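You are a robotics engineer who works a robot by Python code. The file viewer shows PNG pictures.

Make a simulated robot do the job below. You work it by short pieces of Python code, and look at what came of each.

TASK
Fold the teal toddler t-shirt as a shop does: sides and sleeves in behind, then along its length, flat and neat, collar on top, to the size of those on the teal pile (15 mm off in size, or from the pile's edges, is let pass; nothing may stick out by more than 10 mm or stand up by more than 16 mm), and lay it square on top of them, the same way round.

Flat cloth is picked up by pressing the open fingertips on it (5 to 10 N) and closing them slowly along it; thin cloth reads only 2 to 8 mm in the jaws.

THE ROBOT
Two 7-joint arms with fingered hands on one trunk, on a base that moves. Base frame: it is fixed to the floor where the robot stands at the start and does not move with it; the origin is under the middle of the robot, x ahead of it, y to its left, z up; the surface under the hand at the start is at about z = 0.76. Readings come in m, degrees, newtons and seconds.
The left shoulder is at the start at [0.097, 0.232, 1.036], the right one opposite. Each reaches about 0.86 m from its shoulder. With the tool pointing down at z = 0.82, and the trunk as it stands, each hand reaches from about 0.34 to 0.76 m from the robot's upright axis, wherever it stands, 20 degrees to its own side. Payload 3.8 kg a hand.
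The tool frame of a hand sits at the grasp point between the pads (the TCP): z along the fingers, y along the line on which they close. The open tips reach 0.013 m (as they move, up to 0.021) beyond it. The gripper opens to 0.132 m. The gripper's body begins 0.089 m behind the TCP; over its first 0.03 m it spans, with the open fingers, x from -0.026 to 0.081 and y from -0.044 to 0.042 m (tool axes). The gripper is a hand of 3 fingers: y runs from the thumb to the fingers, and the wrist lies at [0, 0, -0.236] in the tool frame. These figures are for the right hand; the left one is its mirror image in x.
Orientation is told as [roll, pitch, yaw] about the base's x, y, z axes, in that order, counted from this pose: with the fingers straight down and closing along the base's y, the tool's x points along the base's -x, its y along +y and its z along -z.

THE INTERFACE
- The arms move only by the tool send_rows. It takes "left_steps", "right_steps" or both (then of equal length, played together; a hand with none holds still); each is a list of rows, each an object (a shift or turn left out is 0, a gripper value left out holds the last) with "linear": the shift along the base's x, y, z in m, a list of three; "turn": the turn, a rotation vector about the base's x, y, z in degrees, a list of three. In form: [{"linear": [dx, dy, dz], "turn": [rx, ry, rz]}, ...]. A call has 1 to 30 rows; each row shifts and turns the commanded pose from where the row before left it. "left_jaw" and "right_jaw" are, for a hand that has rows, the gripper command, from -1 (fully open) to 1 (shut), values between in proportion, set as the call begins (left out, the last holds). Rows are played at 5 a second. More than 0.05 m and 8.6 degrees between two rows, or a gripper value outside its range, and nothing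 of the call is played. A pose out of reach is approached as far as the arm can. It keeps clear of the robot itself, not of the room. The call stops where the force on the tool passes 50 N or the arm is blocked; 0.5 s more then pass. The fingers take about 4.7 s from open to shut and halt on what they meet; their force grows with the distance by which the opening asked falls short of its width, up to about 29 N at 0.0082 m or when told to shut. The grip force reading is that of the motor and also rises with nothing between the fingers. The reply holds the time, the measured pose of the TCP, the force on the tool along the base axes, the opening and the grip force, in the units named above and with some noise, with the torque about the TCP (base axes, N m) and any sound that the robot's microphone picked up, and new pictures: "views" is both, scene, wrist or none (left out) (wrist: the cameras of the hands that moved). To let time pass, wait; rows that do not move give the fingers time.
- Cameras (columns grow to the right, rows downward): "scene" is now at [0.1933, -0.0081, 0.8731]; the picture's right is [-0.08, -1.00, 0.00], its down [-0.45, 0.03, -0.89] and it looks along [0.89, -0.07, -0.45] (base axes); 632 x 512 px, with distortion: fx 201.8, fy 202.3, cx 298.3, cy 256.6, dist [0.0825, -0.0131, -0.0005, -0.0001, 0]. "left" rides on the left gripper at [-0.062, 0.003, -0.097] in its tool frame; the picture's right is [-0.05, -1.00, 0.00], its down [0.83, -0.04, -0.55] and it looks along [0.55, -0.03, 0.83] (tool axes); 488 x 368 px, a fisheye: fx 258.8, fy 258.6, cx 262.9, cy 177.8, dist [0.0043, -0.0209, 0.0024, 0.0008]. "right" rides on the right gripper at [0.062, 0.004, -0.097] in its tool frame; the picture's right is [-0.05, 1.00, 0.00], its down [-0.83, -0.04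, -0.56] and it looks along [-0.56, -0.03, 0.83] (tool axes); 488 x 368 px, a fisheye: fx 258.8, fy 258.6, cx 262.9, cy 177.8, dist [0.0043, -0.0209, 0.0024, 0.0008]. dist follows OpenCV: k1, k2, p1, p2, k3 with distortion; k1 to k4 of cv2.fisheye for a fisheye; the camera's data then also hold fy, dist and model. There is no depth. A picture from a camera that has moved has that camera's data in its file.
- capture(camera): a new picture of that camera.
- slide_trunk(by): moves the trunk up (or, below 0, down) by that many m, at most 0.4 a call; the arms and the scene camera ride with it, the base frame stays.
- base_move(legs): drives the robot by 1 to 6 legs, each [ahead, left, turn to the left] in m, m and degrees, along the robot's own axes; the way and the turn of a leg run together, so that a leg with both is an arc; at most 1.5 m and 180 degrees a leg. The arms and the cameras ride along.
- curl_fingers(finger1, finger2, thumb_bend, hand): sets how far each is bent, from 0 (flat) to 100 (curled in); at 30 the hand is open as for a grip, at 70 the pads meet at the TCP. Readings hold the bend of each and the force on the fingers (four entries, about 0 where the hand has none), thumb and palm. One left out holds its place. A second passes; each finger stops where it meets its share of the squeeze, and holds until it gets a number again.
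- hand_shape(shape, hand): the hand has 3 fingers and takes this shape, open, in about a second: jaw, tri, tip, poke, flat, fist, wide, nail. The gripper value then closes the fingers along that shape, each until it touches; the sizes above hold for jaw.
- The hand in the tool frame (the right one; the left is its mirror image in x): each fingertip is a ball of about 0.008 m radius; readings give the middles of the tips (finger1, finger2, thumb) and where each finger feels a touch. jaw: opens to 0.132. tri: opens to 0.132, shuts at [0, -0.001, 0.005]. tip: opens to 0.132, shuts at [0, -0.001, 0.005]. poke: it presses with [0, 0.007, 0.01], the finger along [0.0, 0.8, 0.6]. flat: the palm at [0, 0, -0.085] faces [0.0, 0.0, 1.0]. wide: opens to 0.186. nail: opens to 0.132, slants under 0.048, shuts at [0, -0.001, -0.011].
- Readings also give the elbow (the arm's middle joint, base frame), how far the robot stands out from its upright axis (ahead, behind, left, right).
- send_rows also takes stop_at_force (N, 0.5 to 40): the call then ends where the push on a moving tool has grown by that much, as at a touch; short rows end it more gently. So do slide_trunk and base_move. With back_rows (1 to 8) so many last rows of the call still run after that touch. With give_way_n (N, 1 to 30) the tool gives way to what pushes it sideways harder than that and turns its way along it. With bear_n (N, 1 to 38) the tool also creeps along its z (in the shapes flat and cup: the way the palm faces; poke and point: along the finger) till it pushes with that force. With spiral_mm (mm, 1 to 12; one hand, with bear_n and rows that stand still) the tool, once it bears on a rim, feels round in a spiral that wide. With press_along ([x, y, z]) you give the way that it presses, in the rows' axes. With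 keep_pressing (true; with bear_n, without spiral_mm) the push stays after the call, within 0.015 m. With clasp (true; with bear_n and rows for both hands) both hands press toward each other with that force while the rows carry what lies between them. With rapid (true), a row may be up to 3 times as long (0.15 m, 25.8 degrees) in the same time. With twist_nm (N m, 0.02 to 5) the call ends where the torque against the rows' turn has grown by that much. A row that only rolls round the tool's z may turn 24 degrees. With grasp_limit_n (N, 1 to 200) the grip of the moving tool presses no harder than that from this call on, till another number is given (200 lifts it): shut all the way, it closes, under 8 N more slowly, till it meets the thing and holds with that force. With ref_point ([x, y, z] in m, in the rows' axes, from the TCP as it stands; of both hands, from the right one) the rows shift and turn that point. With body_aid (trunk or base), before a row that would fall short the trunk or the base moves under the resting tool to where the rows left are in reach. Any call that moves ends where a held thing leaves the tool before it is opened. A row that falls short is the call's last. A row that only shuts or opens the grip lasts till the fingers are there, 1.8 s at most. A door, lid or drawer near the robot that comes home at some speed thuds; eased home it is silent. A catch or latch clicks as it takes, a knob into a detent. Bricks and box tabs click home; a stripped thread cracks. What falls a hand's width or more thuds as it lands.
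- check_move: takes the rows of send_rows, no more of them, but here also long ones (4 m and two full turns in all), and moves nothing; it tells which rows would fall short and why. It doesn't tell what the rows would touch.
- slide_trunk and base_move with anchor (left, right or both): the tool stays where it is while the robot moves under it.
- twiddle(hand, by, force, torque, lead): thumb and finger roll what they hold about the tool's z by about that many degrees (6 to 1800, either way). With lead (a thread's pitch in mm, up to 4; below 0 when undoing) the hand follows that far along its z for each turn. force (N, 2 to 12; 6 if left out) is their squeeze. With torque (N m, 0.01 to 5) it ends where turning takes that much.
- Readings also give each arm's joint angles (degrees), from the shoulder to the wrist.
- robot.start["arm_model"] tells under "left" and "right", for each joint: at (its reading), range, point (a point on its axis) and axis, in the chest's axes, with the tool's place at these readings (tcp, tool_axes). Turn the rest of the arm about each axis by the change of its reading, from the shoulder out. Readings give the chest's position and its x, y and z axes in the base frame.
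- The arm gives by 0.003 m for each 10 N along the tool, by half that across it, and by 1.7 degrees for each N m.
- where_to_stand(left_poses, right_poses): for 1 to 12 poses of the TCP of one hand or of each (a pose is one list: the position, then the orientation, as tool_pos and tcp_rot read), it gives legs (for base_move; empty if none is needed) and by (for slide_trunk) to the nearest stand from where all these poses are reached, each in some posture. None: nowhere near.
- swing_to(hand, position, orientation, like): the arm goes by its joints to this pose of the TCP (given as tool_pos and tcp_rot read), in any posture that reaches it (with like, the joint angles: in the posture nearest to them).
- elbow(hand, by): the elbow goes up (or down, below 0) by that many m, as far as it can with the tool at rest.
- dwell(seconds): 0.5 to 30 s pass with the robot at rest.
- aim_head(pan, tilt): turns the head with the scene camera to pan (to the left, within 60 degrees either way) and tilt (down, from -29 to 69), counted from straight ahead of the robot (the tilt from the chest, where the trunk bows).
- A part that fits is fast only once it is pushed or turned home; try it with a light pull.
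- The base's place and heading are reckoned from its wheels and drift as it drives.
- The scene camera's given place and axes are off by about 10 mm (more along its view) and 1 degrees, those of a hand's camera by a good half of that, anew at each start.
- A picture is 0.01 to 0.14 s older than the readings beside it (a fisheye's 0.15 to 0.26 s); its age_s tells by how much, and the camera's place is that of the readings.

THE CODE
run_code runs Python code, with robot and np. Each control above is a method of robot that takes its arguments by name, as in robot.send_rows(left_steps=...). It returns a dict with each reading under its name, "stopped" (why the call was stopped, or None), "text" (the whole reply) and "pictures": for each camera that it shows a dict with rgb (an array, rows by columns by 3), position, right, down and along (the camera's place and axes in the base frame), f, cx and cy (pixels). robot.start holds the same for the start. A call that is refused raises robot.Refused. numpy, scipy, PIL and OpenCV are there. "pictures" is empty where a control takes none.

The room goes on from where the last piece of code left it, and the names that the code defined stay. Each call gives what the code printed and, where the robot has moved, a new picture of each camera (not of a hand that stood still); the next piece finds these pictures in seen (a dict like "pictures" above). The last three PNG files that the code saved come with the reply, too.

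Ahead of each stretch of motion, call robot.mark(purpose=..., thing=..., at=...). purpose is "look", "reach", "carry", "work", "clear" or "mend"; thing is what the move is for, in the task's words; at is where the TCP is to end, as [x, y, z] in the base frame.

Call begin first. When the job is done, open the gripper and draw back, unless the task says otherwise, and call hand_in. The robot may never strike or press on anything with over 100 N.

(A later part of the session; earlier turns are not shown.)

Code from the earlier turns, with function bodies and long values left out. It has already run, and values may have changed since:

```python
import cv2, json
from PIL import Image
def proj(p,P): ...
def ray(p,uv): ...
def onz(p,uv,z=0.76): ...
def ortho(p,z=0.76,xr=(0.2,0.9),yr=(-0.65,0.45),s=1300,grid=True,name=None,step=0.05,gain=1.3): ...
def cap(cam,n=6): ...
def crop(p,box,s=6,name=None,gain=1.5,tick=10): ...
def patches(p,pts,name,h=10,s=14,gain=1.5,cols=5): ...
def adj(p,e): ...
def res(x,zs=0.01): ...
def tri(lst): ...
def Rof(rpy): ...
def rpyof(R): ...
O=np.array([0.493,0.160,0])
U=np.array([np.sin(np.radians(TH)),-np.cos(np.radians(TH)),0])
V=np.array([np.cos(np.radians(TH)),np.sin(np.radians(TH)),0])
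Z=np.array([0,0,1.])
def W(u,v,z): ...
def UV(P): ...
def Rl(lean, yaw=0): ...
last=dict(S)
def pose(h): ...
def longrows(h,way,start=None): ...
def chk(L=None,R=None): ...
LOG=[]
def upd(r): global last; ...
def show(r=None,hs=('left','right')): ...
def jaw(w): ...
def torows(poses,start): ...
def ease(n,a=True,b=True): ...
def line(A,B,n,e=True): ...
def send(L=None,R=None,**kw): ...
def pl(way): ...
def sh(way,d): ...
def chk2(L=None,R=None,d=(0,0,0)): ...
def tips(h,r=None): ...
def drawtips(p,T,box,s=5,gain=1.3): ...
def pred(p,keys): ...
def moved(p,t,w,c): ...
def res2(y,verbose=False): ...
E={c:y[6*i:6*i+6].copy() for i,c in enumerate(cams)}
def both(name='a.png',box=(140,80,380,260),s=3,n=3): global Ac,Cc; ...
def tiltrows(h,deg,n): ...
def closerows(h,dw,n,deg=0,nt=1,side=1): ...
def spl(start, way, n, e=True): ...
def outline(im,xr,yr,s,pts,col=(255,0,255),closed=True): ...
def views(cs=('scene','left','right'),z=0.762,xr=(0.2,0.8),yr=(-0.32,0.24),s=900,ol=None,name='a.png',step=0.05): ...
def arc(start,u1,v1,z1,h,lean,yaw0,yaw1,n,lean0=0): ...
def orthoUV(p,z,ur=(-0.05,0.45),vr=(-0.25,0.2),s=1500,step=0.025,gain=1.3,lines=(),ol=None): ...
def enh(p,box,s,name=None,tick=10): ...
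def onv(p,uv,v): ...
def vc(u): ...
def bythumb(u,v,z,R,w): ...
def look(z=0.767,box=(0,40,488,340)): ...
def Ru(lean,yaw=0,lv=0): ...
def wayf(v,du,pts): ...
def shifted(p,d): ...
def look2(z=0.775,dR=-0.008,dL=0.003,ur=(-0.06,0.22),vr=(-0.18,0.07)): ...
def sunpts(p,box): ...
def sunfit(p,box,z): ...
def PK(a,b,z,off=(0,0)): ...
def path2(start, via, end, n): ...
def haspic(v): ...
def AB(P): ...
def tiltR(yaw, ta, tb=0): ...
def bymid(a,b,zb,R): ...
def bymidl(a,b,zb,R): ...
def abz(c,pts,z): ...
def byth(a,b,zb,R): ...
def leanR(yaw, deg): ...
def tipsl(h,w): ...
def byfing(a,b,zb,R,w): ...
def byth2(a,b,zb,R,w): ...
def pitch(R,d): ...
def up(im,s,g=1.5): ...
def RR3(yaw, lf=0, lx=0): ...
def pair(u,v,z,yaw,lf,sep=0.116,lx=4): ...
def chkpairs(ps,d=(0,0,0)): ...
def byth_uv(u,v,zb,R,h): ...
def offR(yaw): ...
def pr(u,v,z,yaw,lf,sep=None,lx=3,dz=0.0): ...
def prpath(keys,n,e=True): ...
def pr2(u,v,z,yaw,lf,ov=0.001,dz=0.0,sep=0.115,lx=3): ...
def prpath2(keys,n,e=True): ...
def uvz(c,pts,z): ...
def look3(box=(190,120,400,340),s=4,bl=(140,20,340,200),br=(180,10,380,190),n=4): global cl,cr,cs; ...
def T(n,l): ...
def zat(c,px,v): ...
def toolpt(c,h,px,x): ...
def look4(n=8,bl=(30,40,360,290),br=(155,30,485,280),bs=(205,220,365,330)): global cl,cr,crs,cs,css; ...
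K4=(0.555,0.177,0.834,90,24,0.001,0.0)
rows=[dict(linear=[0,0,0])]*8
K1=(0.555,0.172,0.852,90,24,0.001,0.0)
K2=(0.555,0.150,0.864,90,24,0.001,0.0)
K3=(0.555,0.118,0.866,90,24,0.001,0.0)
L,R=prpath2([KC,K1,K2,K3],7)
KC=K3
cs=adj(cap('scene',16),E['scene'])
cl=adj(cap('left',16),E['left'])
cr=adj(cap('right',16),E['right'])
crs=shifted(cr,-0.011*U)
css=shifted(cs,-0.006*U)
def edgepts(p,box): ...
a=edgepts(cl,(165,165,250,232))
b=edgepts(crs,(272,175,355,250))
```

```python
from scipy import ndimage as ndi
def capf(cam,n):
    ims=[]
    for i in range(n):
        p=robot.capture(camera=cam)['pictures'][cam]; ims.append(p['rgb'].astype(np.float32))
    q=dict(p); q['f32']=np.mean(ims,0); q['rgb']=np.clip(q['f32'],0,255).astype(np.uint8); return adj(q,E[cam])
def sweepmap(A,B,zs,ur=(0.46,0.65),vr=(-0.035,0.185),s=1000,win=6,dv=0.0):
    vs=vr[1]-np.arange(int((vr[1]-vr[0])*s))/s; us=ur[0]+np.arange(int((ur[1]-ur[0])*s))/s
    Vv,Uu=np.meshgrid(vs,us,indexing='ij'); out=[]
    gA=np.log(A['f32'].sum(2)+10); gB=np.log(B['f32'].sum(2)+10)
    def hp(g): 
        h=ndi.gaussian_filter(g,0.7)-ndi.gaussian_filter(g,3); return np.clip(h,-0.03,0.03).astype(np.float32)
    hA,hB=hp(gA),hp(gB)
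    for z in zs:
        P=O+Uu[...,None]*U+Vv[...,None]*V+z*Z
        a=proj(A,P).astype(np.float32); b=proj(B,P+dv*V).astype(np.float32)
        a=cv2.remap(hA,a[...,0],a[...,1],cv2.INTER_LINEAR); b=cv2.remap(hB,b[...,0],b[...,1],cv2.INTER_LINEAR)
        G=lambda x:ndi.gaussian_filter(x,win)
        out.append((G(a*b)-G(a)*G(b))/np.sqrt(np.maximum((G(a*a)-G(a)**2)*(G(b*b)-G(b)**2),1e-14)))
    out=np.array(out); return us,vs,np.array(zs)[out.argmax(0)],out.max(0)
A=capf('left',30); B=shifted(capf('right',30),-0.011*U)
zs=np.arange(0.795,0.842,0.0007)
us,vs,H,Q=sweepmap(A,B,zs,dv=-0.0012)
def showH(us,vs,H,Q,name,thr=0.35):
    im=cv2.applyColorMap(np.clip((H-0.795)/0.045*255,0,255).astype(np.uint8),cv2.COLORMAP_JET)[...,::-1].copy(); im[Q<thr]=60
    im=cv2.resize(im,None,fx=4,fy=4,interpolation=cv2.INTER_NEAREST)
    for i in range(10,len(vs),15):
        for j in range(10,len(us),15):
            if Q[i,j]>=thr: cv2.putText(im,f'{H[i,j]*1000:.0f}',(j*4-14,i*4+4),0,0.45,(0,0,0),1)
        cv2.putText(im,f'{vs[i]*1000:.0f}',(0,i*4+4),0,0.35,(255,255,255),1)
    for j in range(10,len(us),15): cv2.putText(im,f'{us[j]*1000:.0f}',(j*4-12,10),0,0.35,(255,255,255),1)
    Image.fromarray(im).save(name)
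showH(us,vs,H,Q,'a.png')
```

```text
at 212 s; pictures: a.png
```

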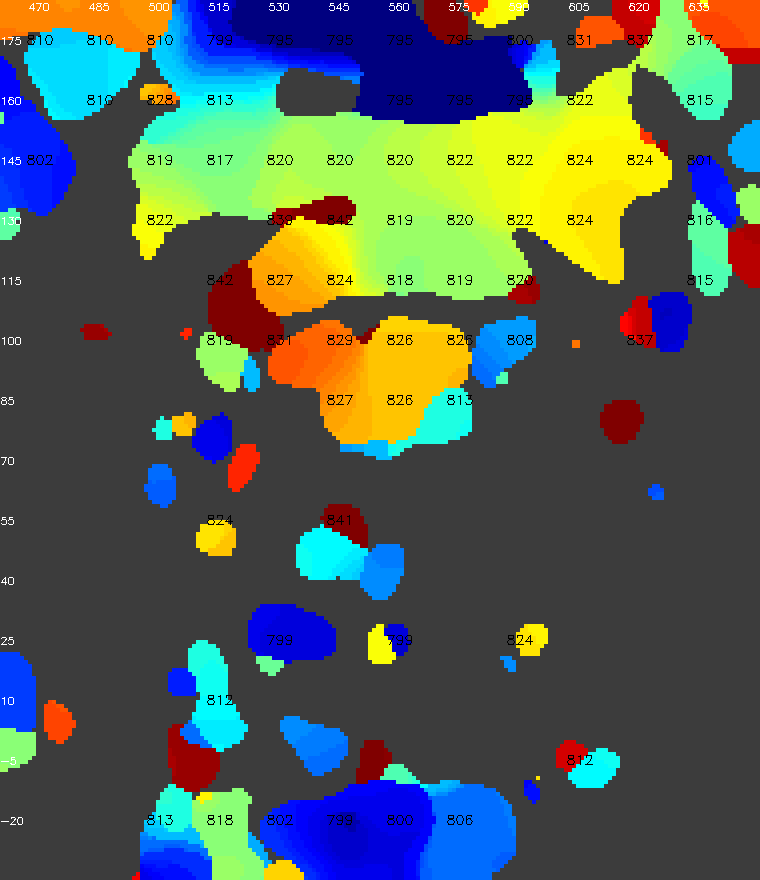

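```python
im=crop(css,(170,20,380,160),6,gain=1.6)
for h,c in(('left',css),('right',cs)):
    p,R=pose(h); Wc=p-0.236*R[:,2]; print(h,np.round(UV(Wc),3),Wc[2])
    c=css if h=='left' else shifted(cs,0.005*U)
    for rad,col in((0.045,(255,255,0)),(0.055,(0,255,255))):
        d=Wc-c['position']; n=d/np.linalg.norm(d); a=np.cross(n,Z);a/=np.linalg.norm(a);b=np.cross(n,a)
        an=np.linspace(0,2*np.pi,80)[:,None]
        for u,v in proj(c,Wc+rad*(a*np.cos(an)+b*np.sin(an))): cv2.circle(im,(int((u-170+.5)*6),int((v-20+.5)*6)),1,col,-1)
Image.fromarray(im).save('a.png')
for px,z in [((232,46),1.135),((232,59),1.135),((330,63),1.135),((330,76),1.135),((232,30),1.145)]: print(px,uvz(css,[px],z))
```

```text
left [0.487 0.023] 1.0772033561260057
right [0.633 0.023] 1.0754033561260057
(232, 46) [[491.0, 23.0]]
(232, 59) [[487.0, 44.0]]
(330, 63) [[627.0, 26.0]]
(330, 76) [[635.0, 50.0]]
(232, 30) [[493.0, 13.0]]
at 212 s; pictures: a.png
```

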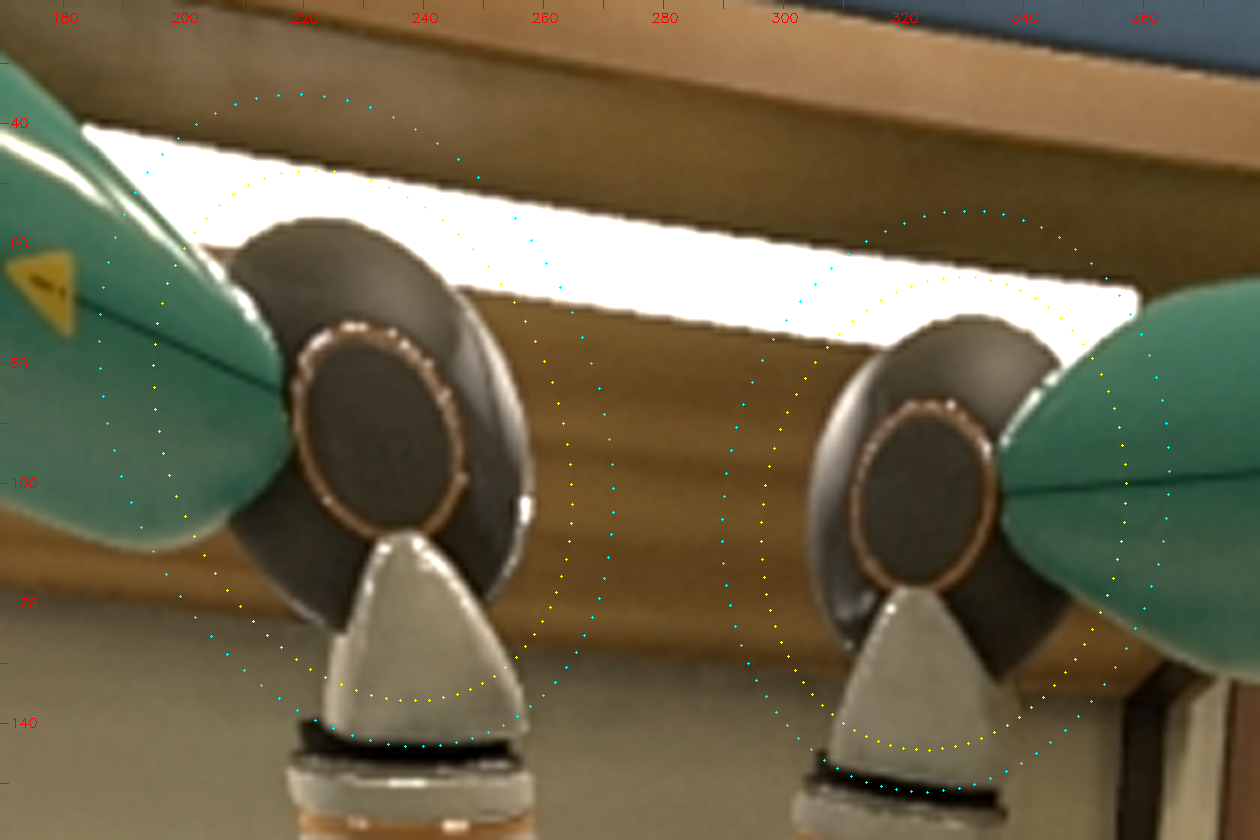

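```python
def P1(h,u,v,z,yaw=90,lf=0,lx=0):
    off=(0.011*U+0.001*V) if h=='right' else 0*U
    return (W(u,v,z)+off,RR3(yaw,lf,lx))
# which yaw sense puts the thumb outward?
for yw in (87,93):
    R_=RR3(yw,0,0); print(yw,'thumb dir uv',np.round([-R_[:,1]@U,-R_[:,1]@V],3))
La=P1('left',0.486,0.077,0.848,93,3,2); Ra=P1('right',0.617,0.077,0.848,89,3,-2)
Lb=P1('left',0.490,0.076,0.824,93,0,2); Rb=P1('right',0.621,0.076,0.824,89,0,-2)
chk2([La,Lb],[Ra,Rb])
```

```text
87 thumb dir uv [0.052 0.999]
93 thumb dir uv [-0.052  0.999]
   every row is in reach
at 212 s; pictures: scene
```

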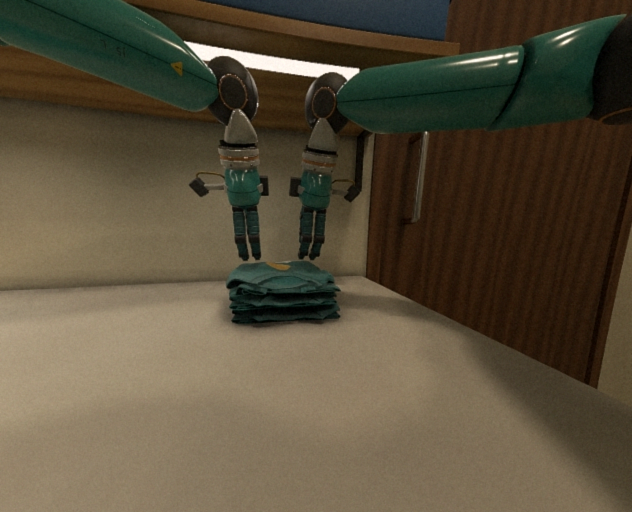

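```python
robot.mark(purpose='work',thing='teal t-shirt',at=[float(a) for a in Lb[0]])
r=send(line(pose('left'),La,7),line(pose('right'),Ra,7),left_jaw=jaw(0.018),right_jaw=jaw(0.018)); show()
print(last['left_grip_width'],last['right_grip_width'])
if abs(last['left_grip_width']-0.018)<0.004 and abs(last['right_grip_width']-0.018)<0.004:
    r=send(line(pose('left'),Lb,4),line(pose('right'),Rb,4)); show()
    rows=[dict(linear=[0,0,0])]*3
    r=upd(robot.send_rows(left_steps=rows,right_steps=rows,bear_n=4,press_along=[0,0,-1])); show()
look4(bl=(40,40,380,300),br=(120,30,458,290))
```

```text
t 213.9 stopped None
left [0.6099, -0.3177, 0.8474] uv [0.4858 0.0765] [-3.0, 1.8, 97.9] F [0.4, 0.1, 0.3] w 0.017 g 0.0 
   ff [0.0, 0.0, 0.1, 0.0, 0.0, 0.0] tips [[-0.0118, 0.0162, 0.0049], [0.012, 0.017, 0.0046], [-0.0003, -0.0178, 0.0033]] 
   q [126.4, 49.2, -84.3, 83.3, -80.4, 84.0, 69.5] elb [0.4291, -0.0651, 1.0939]
right [0.6235, -0.4591, 0.848] uv [0.6278 0.0782] [-2.6, -1.9, 93.9] F [0.0, 0.0, 0.0] w 0.0177 g 0.2 
   ff [0.1, 0.0, 0.0, 0.1, 0.0, 0.1] tips [[0.0117, 0.0169, 0.0052], [-0.0121, 0.0169, 0.0052], [-0.0002, -0.0178, 0.0034]] 
   q [115.6, 45.6, -65.9, 78.6, 88.6, -95.2, -125.5] elb [0.4339, -0.7029, 1.041]
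0.017 0.0177
t 215.1 stopped None
left [0.6099, -0.3219, 0.8244] uv [0.49   0.0762] [-0.1, 2.1, 98.0] F [0.5, 1.1, 1.8] w 0.0173 g 0.1 
   ff [0.1, 0.0, 0.0, 0.0, 0.1, 0.1] tips [[-0.0118, 0.0162, 0.0049], [0.0117, 0.0161, 0.0056], [-0.0003, -0.0178, 0.0033]] 
   q [125.2, 47.4, -86.1, 80.3, -78.2, 82.4, 67.4] elb [0.433, -0.072, 1.0841]
right [0.6223, -0.4633, 0.824] uv [0.6319 0.0767] [-0.3, -2.2, 93.8] F [0.0, 0.3, 0.8] w 0.0177 g 0.0 
   ff [0.0, 0.0, 0.0, 0.1, 0.0, 0.1] tips [[0.0117, 0.0169, 0.0052], [-0.0121, 0.0169, 0.0052], [-0.0002, -0.0178, 0.0034]] 
   q [114.3, 45.3, -67.8, 76.9, 90.0, -93.6, -127.1] elb [0.4341, -0.7041, 1.032]
t 216.2 stopped None
left [0.6098, -0.3219, 0.8232] uv [0.49   0.0761] [-0.1, 2.2, 97.9] F [0.4, 0.8, 3.3] w 0.0187 g 0.1 
   ff [0.0, 0.1, 0.0, 0.0, 0.0, 0.0] tips [[-0.0118, 0.0162, 0.0049], [0.0117, 0.0161, 0.0056], [-0.0003, -0.0178, 0.0033]] 
   q [125.0, 47.5, -86.1, 80.4, -78.3, 82.3, 67.4] elb [0.4331, -0.0718, 1.083]
right [0.6223, -0.4634, 0.8221] uv [0.632  0.0767] [-0.3, -2.2, 93.8] F [0.1, 0.5, 2.2] w 0.0173 g 0.1 
   ff [0.0, 0.1, 0.1, 0.1, 0.1, 0.0] tips [[0.0117, 0.0169, 0.0052], [-0.0121, 0.0169, 0.0052], [-0.0002, -0.0178, 0.0034]] 
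   q [114.1, 45.3, -67.8, 77.0, 89.8, -93.5, -127.0] elb [0.4342, -0.7041, 1.0309]
at 216 s; pictures: scene, right, left, a.png, b.png, c.png
```

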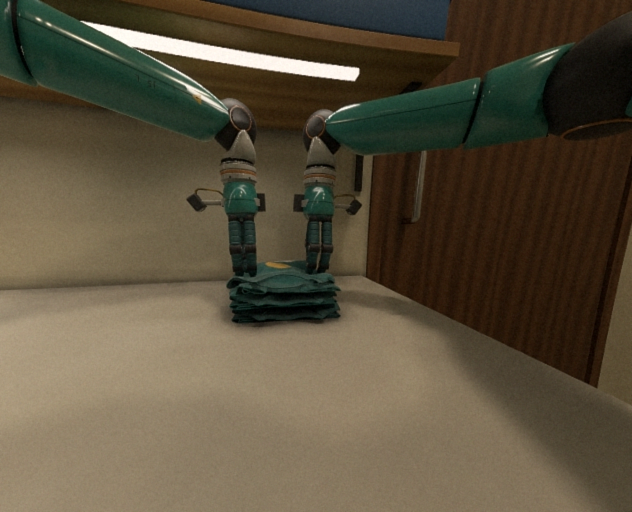

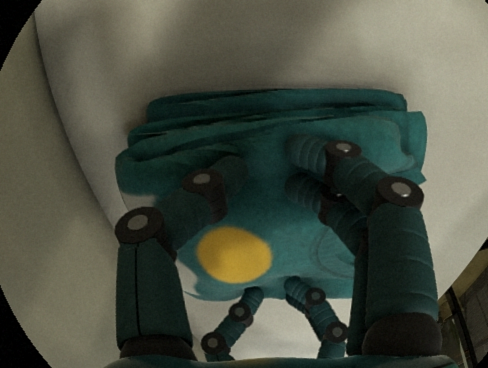

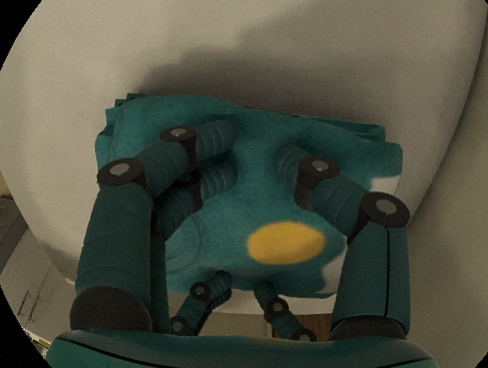

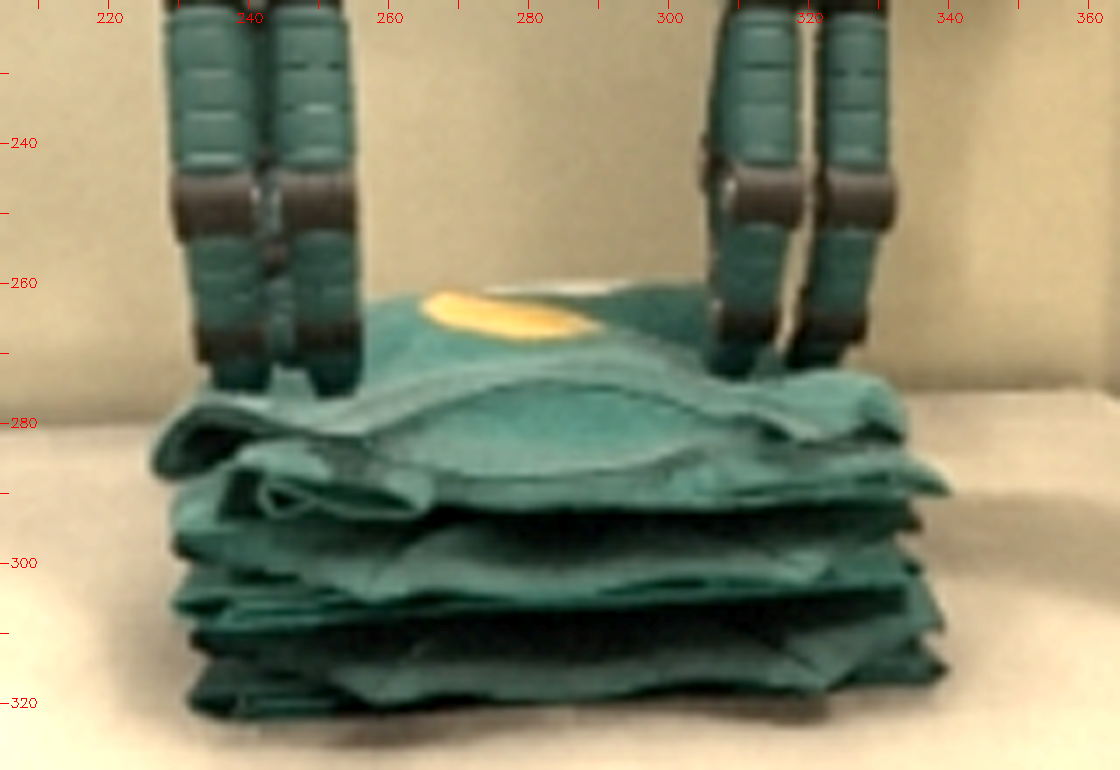

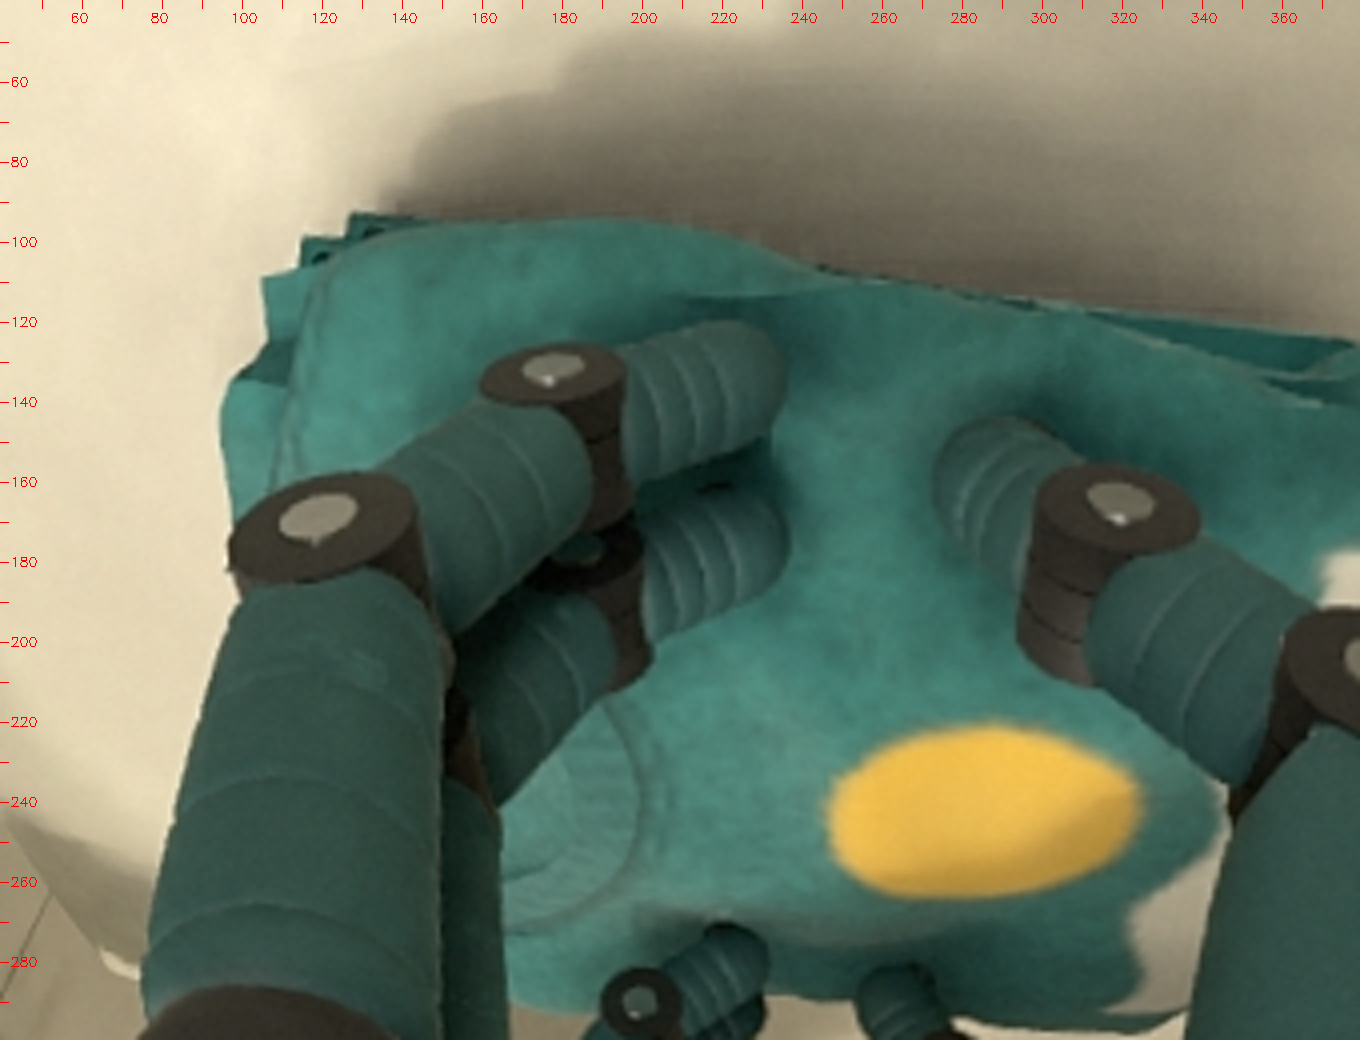

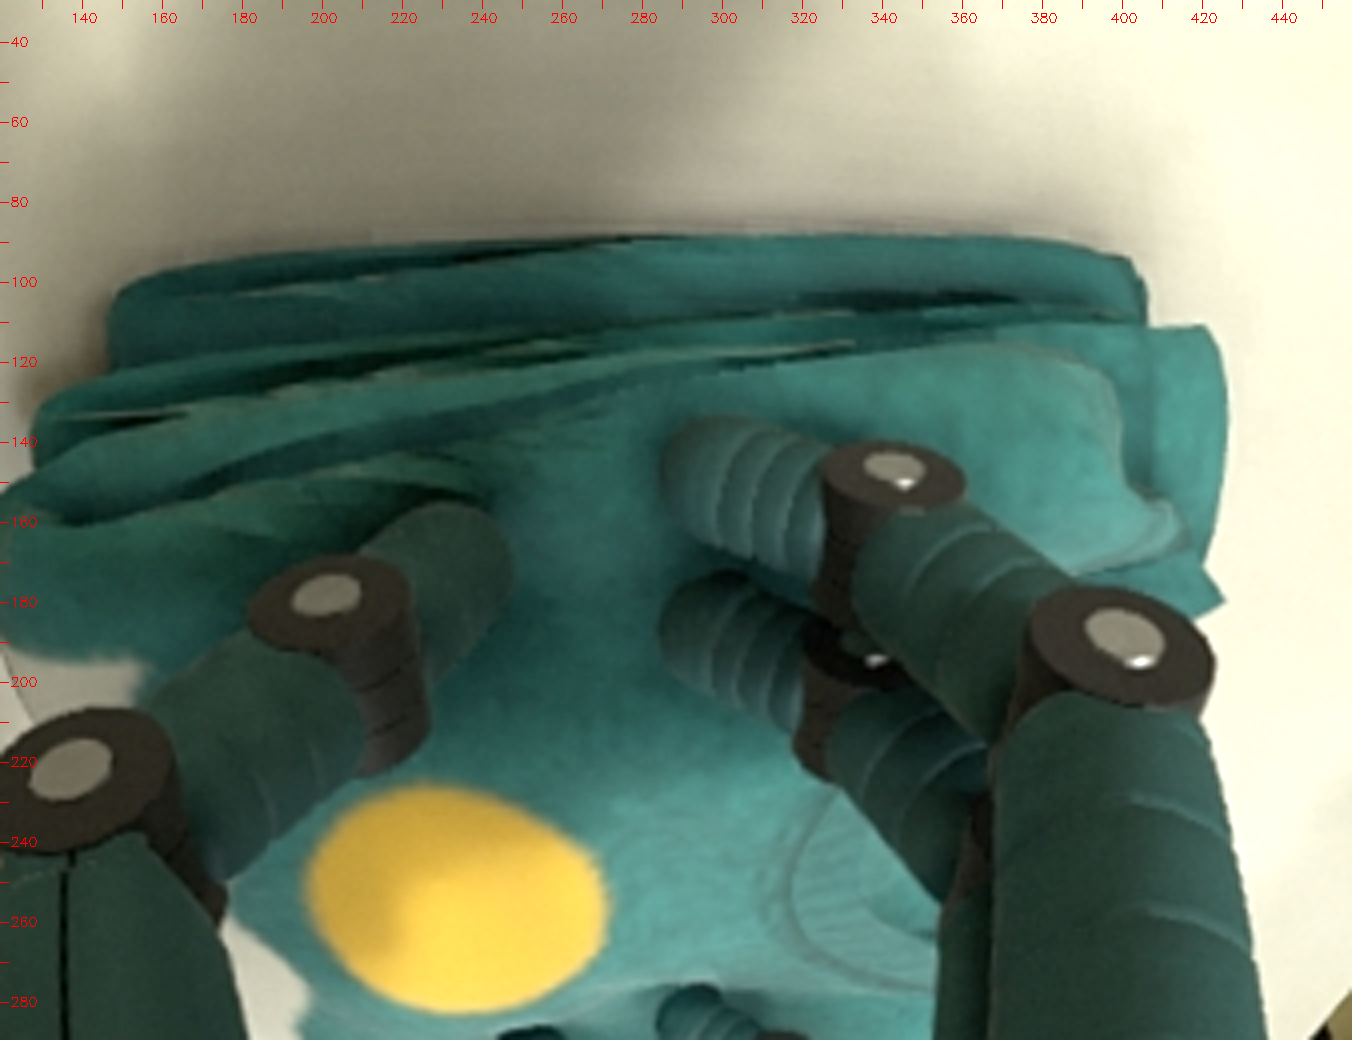

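```python
rows=[dict(linear=[0,0,0])]*10
r=upd(robot.send_rows(left_steps=rows,right_steps=rows,left_jaw=jaw(0.07),right_jaw=jaw(0.07),grasp_limit_n=200,bear_n=3.5,press_along=[0,0,-1])); show()
look4(bl=(40,40,440,300),br=(60,30,458,290))
```

```text
t 218.7 stopped None
left [0.6097, -0.3225, 0.8193] uv [0.4906 0.0759] [-0.2, 2.2, 97.9] F [0.0, 0.9, 4.4] w 0.0217 g 0.8 
   ff [0.0, 0.0, 0.0, 0.0, 0.0, 0.0] tips [[-0.0118, 0.0142, 0.0035], [0.0117, 0.0208, 0.0038], [0.0002, -0.0171, 0.0028]] 
   q [124.7, 47.3, -86.2, 80.4, -78.7, 81.9, 67.4] elb [0.4331, -0.072, 1.081]
right [0.622, -0.4636, 0.8176] uv [0.6322 0.0764] [-0.4, -2.2, 93.8] F [-0.9, -0.1, 3.7] w 0.022 g 0.6 
   ff [0.0, 0.1, 0.0, 0.0, 0.0, 0.0] tips [[0.0116, 0.0182, 0.0046], [-0.0114, 0.0188, 0.0052], [0.0002, -0.0158, 0.0026]] 
   q [113.6, 45.2, -67.8, 77.1, 89.4, -93.1, -127.0] elb [0.434, -0.7039, 1.028]
at 219 s; pictures: scene, right, left, a.png, b.png, c.png
```

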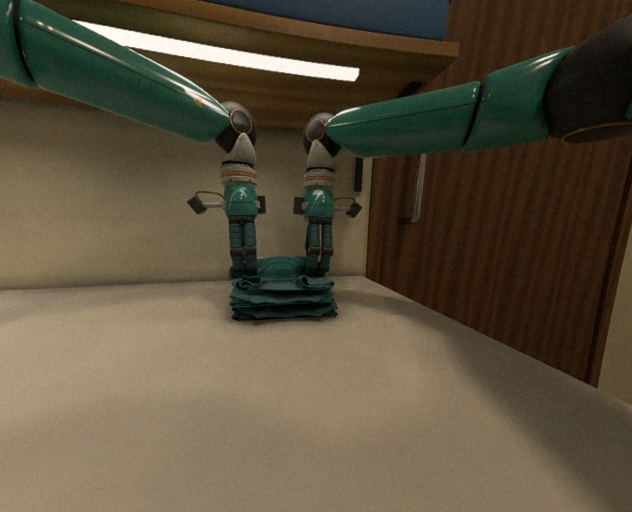

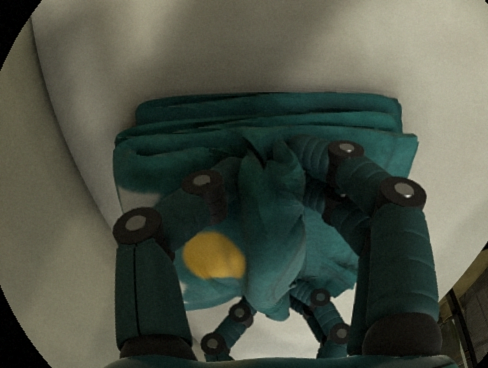

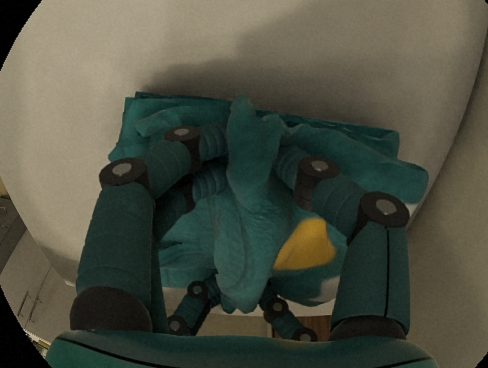

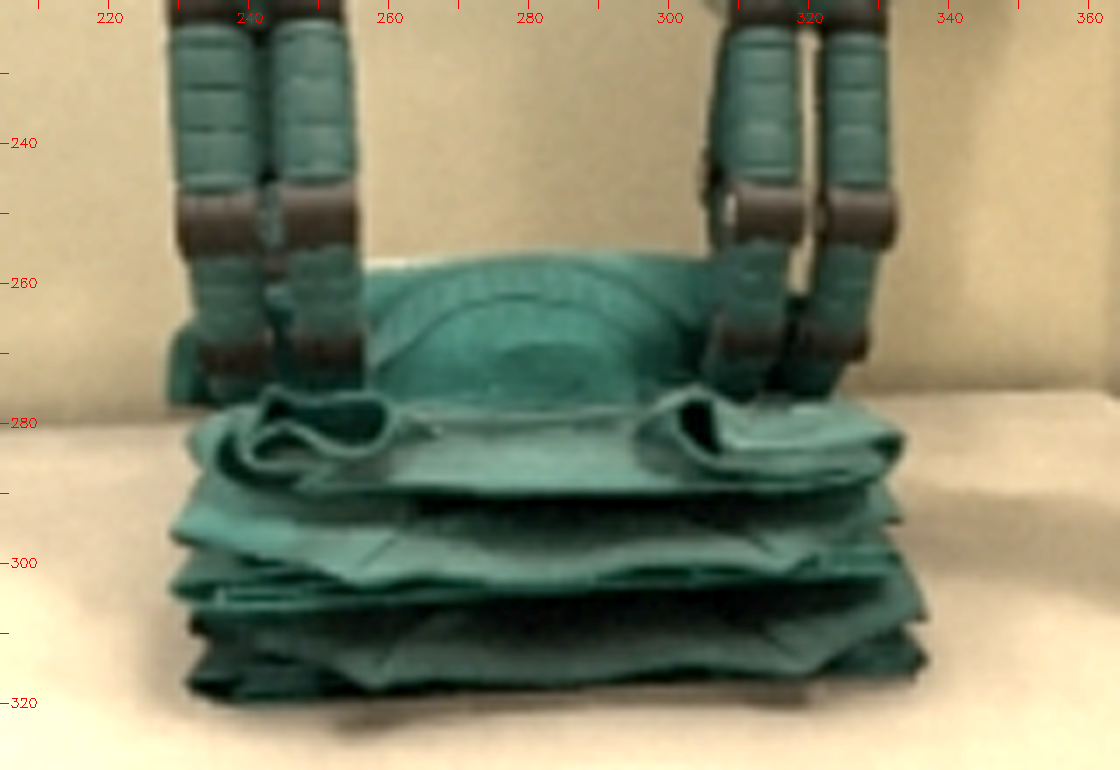

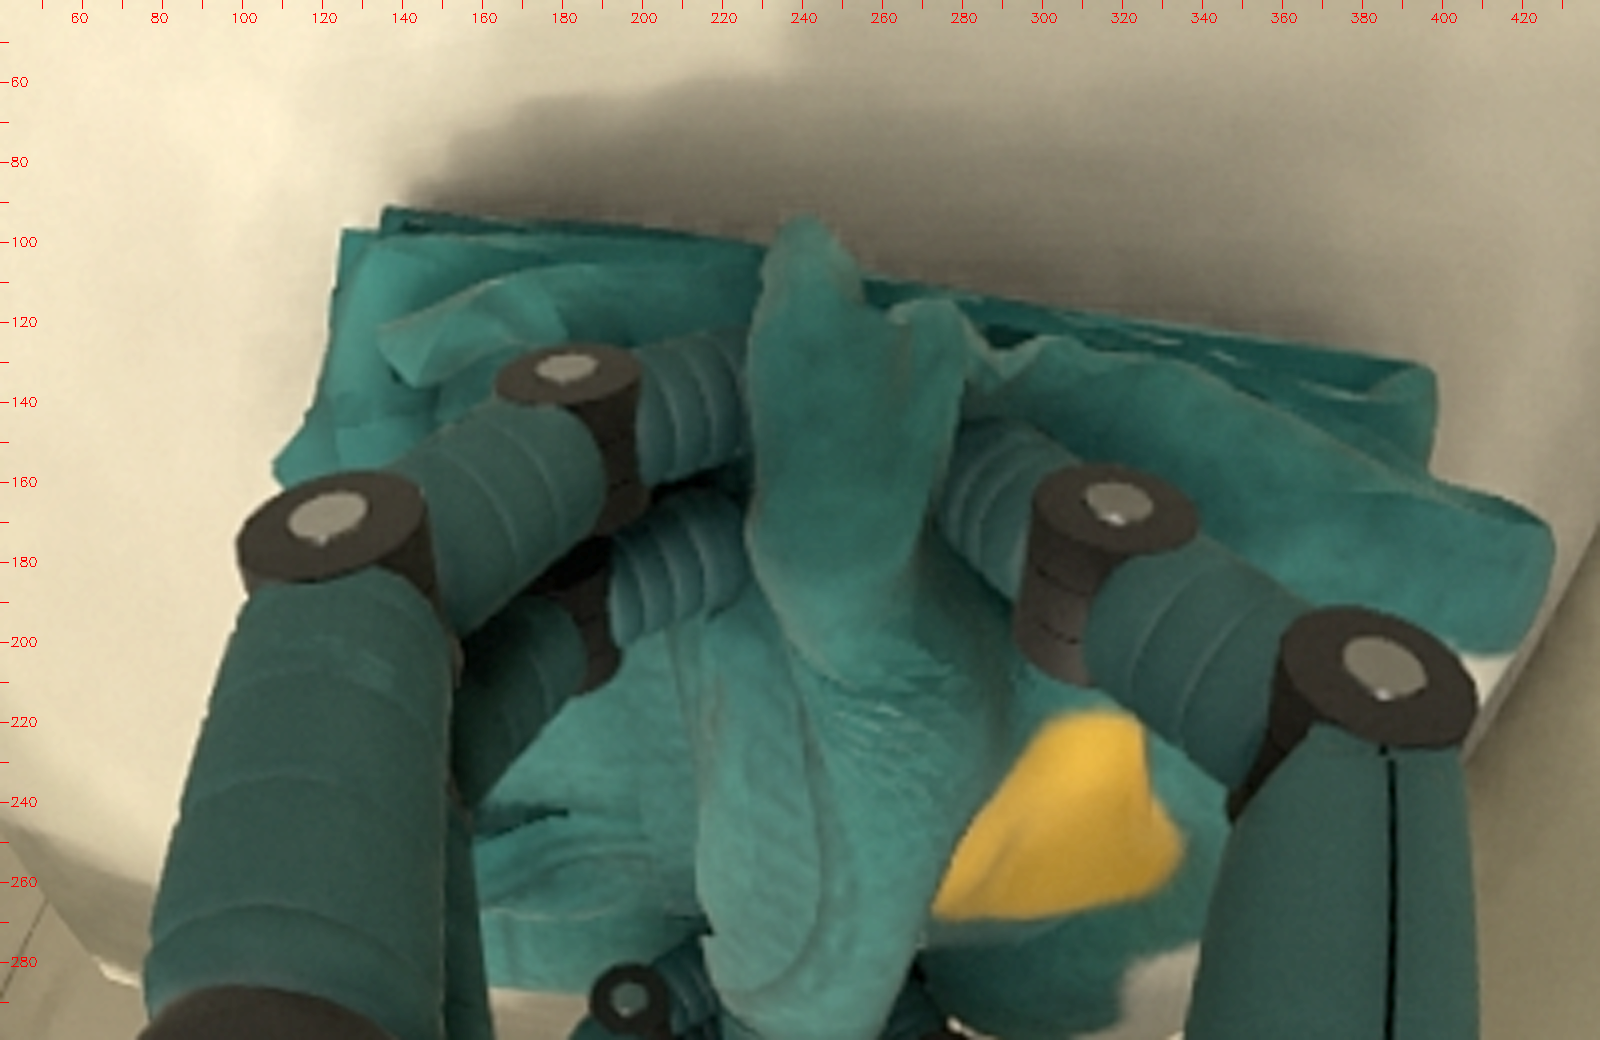

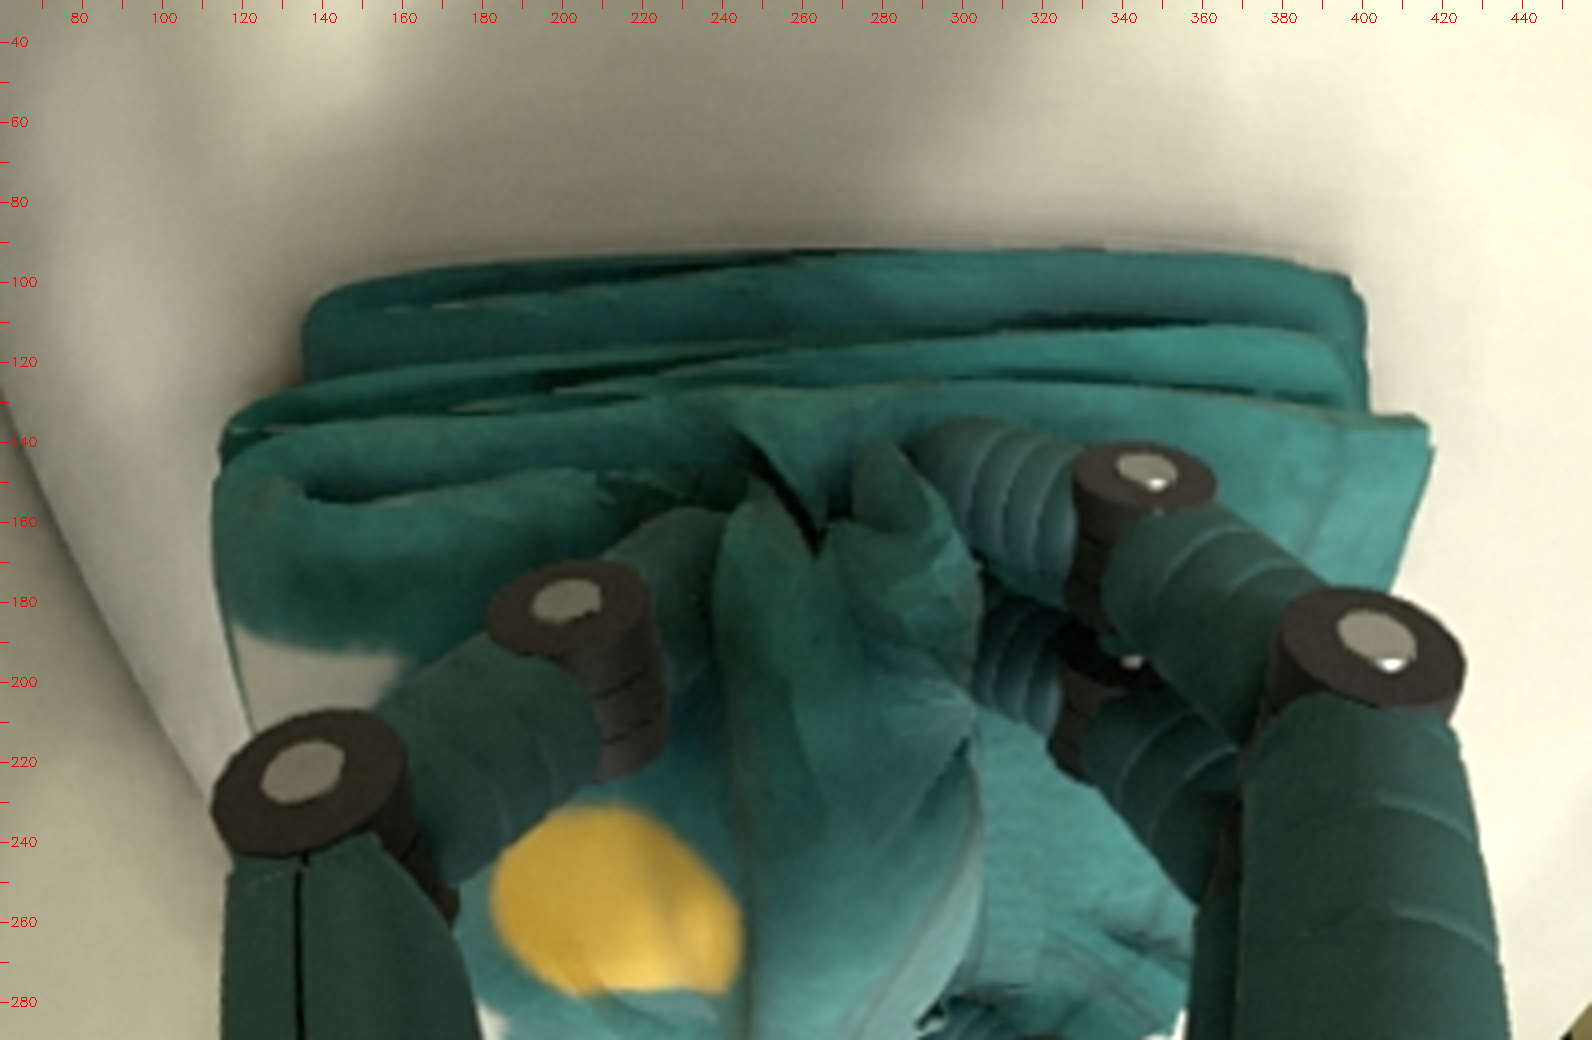

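```python
print(LOG[-1]['text']); print('-----'); print(LOG[-2]['text']); print(jaw(0.07))
N2=dict(cl=cl,crs=crs,css=css)
```

```text
time_s: 218.7
left_tool_pos: [0.6097, -0.3225, 0.8193]
left_tcp_rot: [-0.2, 2.2, 97.9]
left_contact_force: [0.0, 0.9, 4.4]
left_mean force: [-0.18, 0.47, 2.16]
left_wrist_torque: [-0.1, 0.11, -0.01]
left_grip_width: 0.0217
left_grip_force: 0.8
left_shape: jaw
left_bend: [66.0, 63.0, 64.0]
left_finger forces: [0.0, 0.0, 0.0, 0.0, 0.0, 0.0]
left_fingertips: [[-0.0118, 0.0142, 0.0035], [0.0117, 0.0208, 0.0038], [0.0002, -0.0171, 0.0028]]
left_joint angles: [124.7, 47.3, -86.2, 80.4, -78.7, 81.9, 67.4]
left_elbow: [0.4331, -0.072, 1.081]
right_tool_pos: [0.622, -0.4636, 0.8176]
right_tcp_rot: [-0.4, -2.2, 93.8]
right_contact_force: [-0.9, -0.1, 3.7]
right_mean force: [-0.43, 0.09, 2.12]
right_wrist_torque: [-0.02, -0.08, -0.01]
right_grip_width: 0.022
right_grip_force: 0.6
right_shape: jaw
right_bend: [64.0, 64.0, 64.0]
right_finger forces: [0.0, 0.1, 0.0, 0.0, 0.0, 0.0]
right_fingertips: [[0.0116, 0.0182, 0.0046], [-0.0114, 0.0188, 0.0052], [0.0002, -0.0158, 0.0026]]
right_joint angles: [113.6, 45.2, -67.8, 77.1, 89.4, -93.1, -127.0]
right_elbow: [0.434, -0.7039, 1.028]
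left joints allow a turn about the tool's z of: [240.0, -110.0]
right joints allow a turn about the tool's z of: [300.0, -40.0]
trunk travel left (down, up): [-0.324, 0.157]
robot x, y, heading: [0.0244, -0.3871, 0.0]
stands out: [0.66, 0.28, 0.38, 0.39]
chest position: [0.0745, -0.385, 1.0245]
chest axes: [[0.8578, -0.003, -0.5141], [0.0035, 1.0, 0.0], [0.5141, -0.0018, 0.8578]]
head pan, tilt: [-4.4, 8.0]
-----
time_s: 216.2
left_tool_pos: [0.6098, -0.3219, 0.8232]
left_tcp_rot: [-0.1, 2.2, 97.9]
left_contact_force: [0.4, 0.8, 3.3]
left_mean force: [0.48, 0.79, 2.65]
left_wrist_torque: [-0.07, 0.06, 0.01]
left_grip_width: 0.0187
left_grip_force: 0.1
left_shape: jaw
left_bend: [65.0, 65.0, 64.0]
left_finger forces: [0.0, 0.1, 0.0, 0.0, 0.0, 0.0]
left_fingertips: [[-0.0118, 0.0162, 0.0049], [0.0117, 0.0161, 0.0056], [-0.0003, -0.0178, 0.0033]]
left_joint angles: [125.0, 47.5, -86.1, 80.4, -78.3, 82.3, 67.4]
left_elbow: [0.4331, -0.0718, 1.083]
right_tool_pos: [0.6223, -0.4634, 0.8221]
right_tcp_rot: [-0.3, -2.2, 93.8]
right_contact_force: [0.1, 0.5, 2.2]
right_mean force: [0.05, 0.52, 1.57]
right_wrist_torque: [-0.02, -0.04, -0.01]
right_grip_width: 0.0173
right_grip_force: 0.1
right_shape: jaw
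right_bend: [65.0, 65.0, 65.0]
right_finger forces: [0.0, 0.1, 0.1, 0.1, 0.1, 0.0]
right_fingertips: [[0.0117, 0.0169, 0.0052], [-0.0121, 0.0169, 0.0052], [-0.0002, -0.0178, 0.0034]]
right_joint angles: [114.1, 45.3, -67.8, 77.0, 89.8, -93.5, -127.0]
right_elbow: [0.4342, -0.7041, 1.0309]
left joints allow a turn about the tool's z of: [240.0, -110.0]
right joints allow a turn about the tool's z of: [300.0, -40.0]
trunk travel left (down, up): [-0.324, 0.157]
robot x, y, heading: [0.0244, -0.3871, 0.0]
stands out: [0.66, 0.28, 0.38, 0.38]
chest position: [0.0748, -0.3849, 1.0244]
chest axes: [[0.8576, -0.003, -0.5144], [0.0035, 1.0, -0.0001], [0.5144, -0.0017, 0.8576]]
head pan, tilt: [-4.4, 8.0]
-0.06060606060606055
at 219 s; pictures: none, as the robot has not moved
```

```python
cs=capf('scene',16); cl=capf('left',16); cr=capf('right',16)
crs=shifted(cr,-0.011*U); css=shifted(cs,-0.006*U); N2=dict(cl=cl,crs=crs,css=css)
crop(cl,(100,80,340,330),5,'b.png',gain=2.0); crop(cr,(180,100,430,340),5,'c.png',gain=2.2); crop(cs,(218,245,345,328),10,'a.png',gain=2.4)
```

```text
at 219 s; pictures: b.png, c.png, a.png
```

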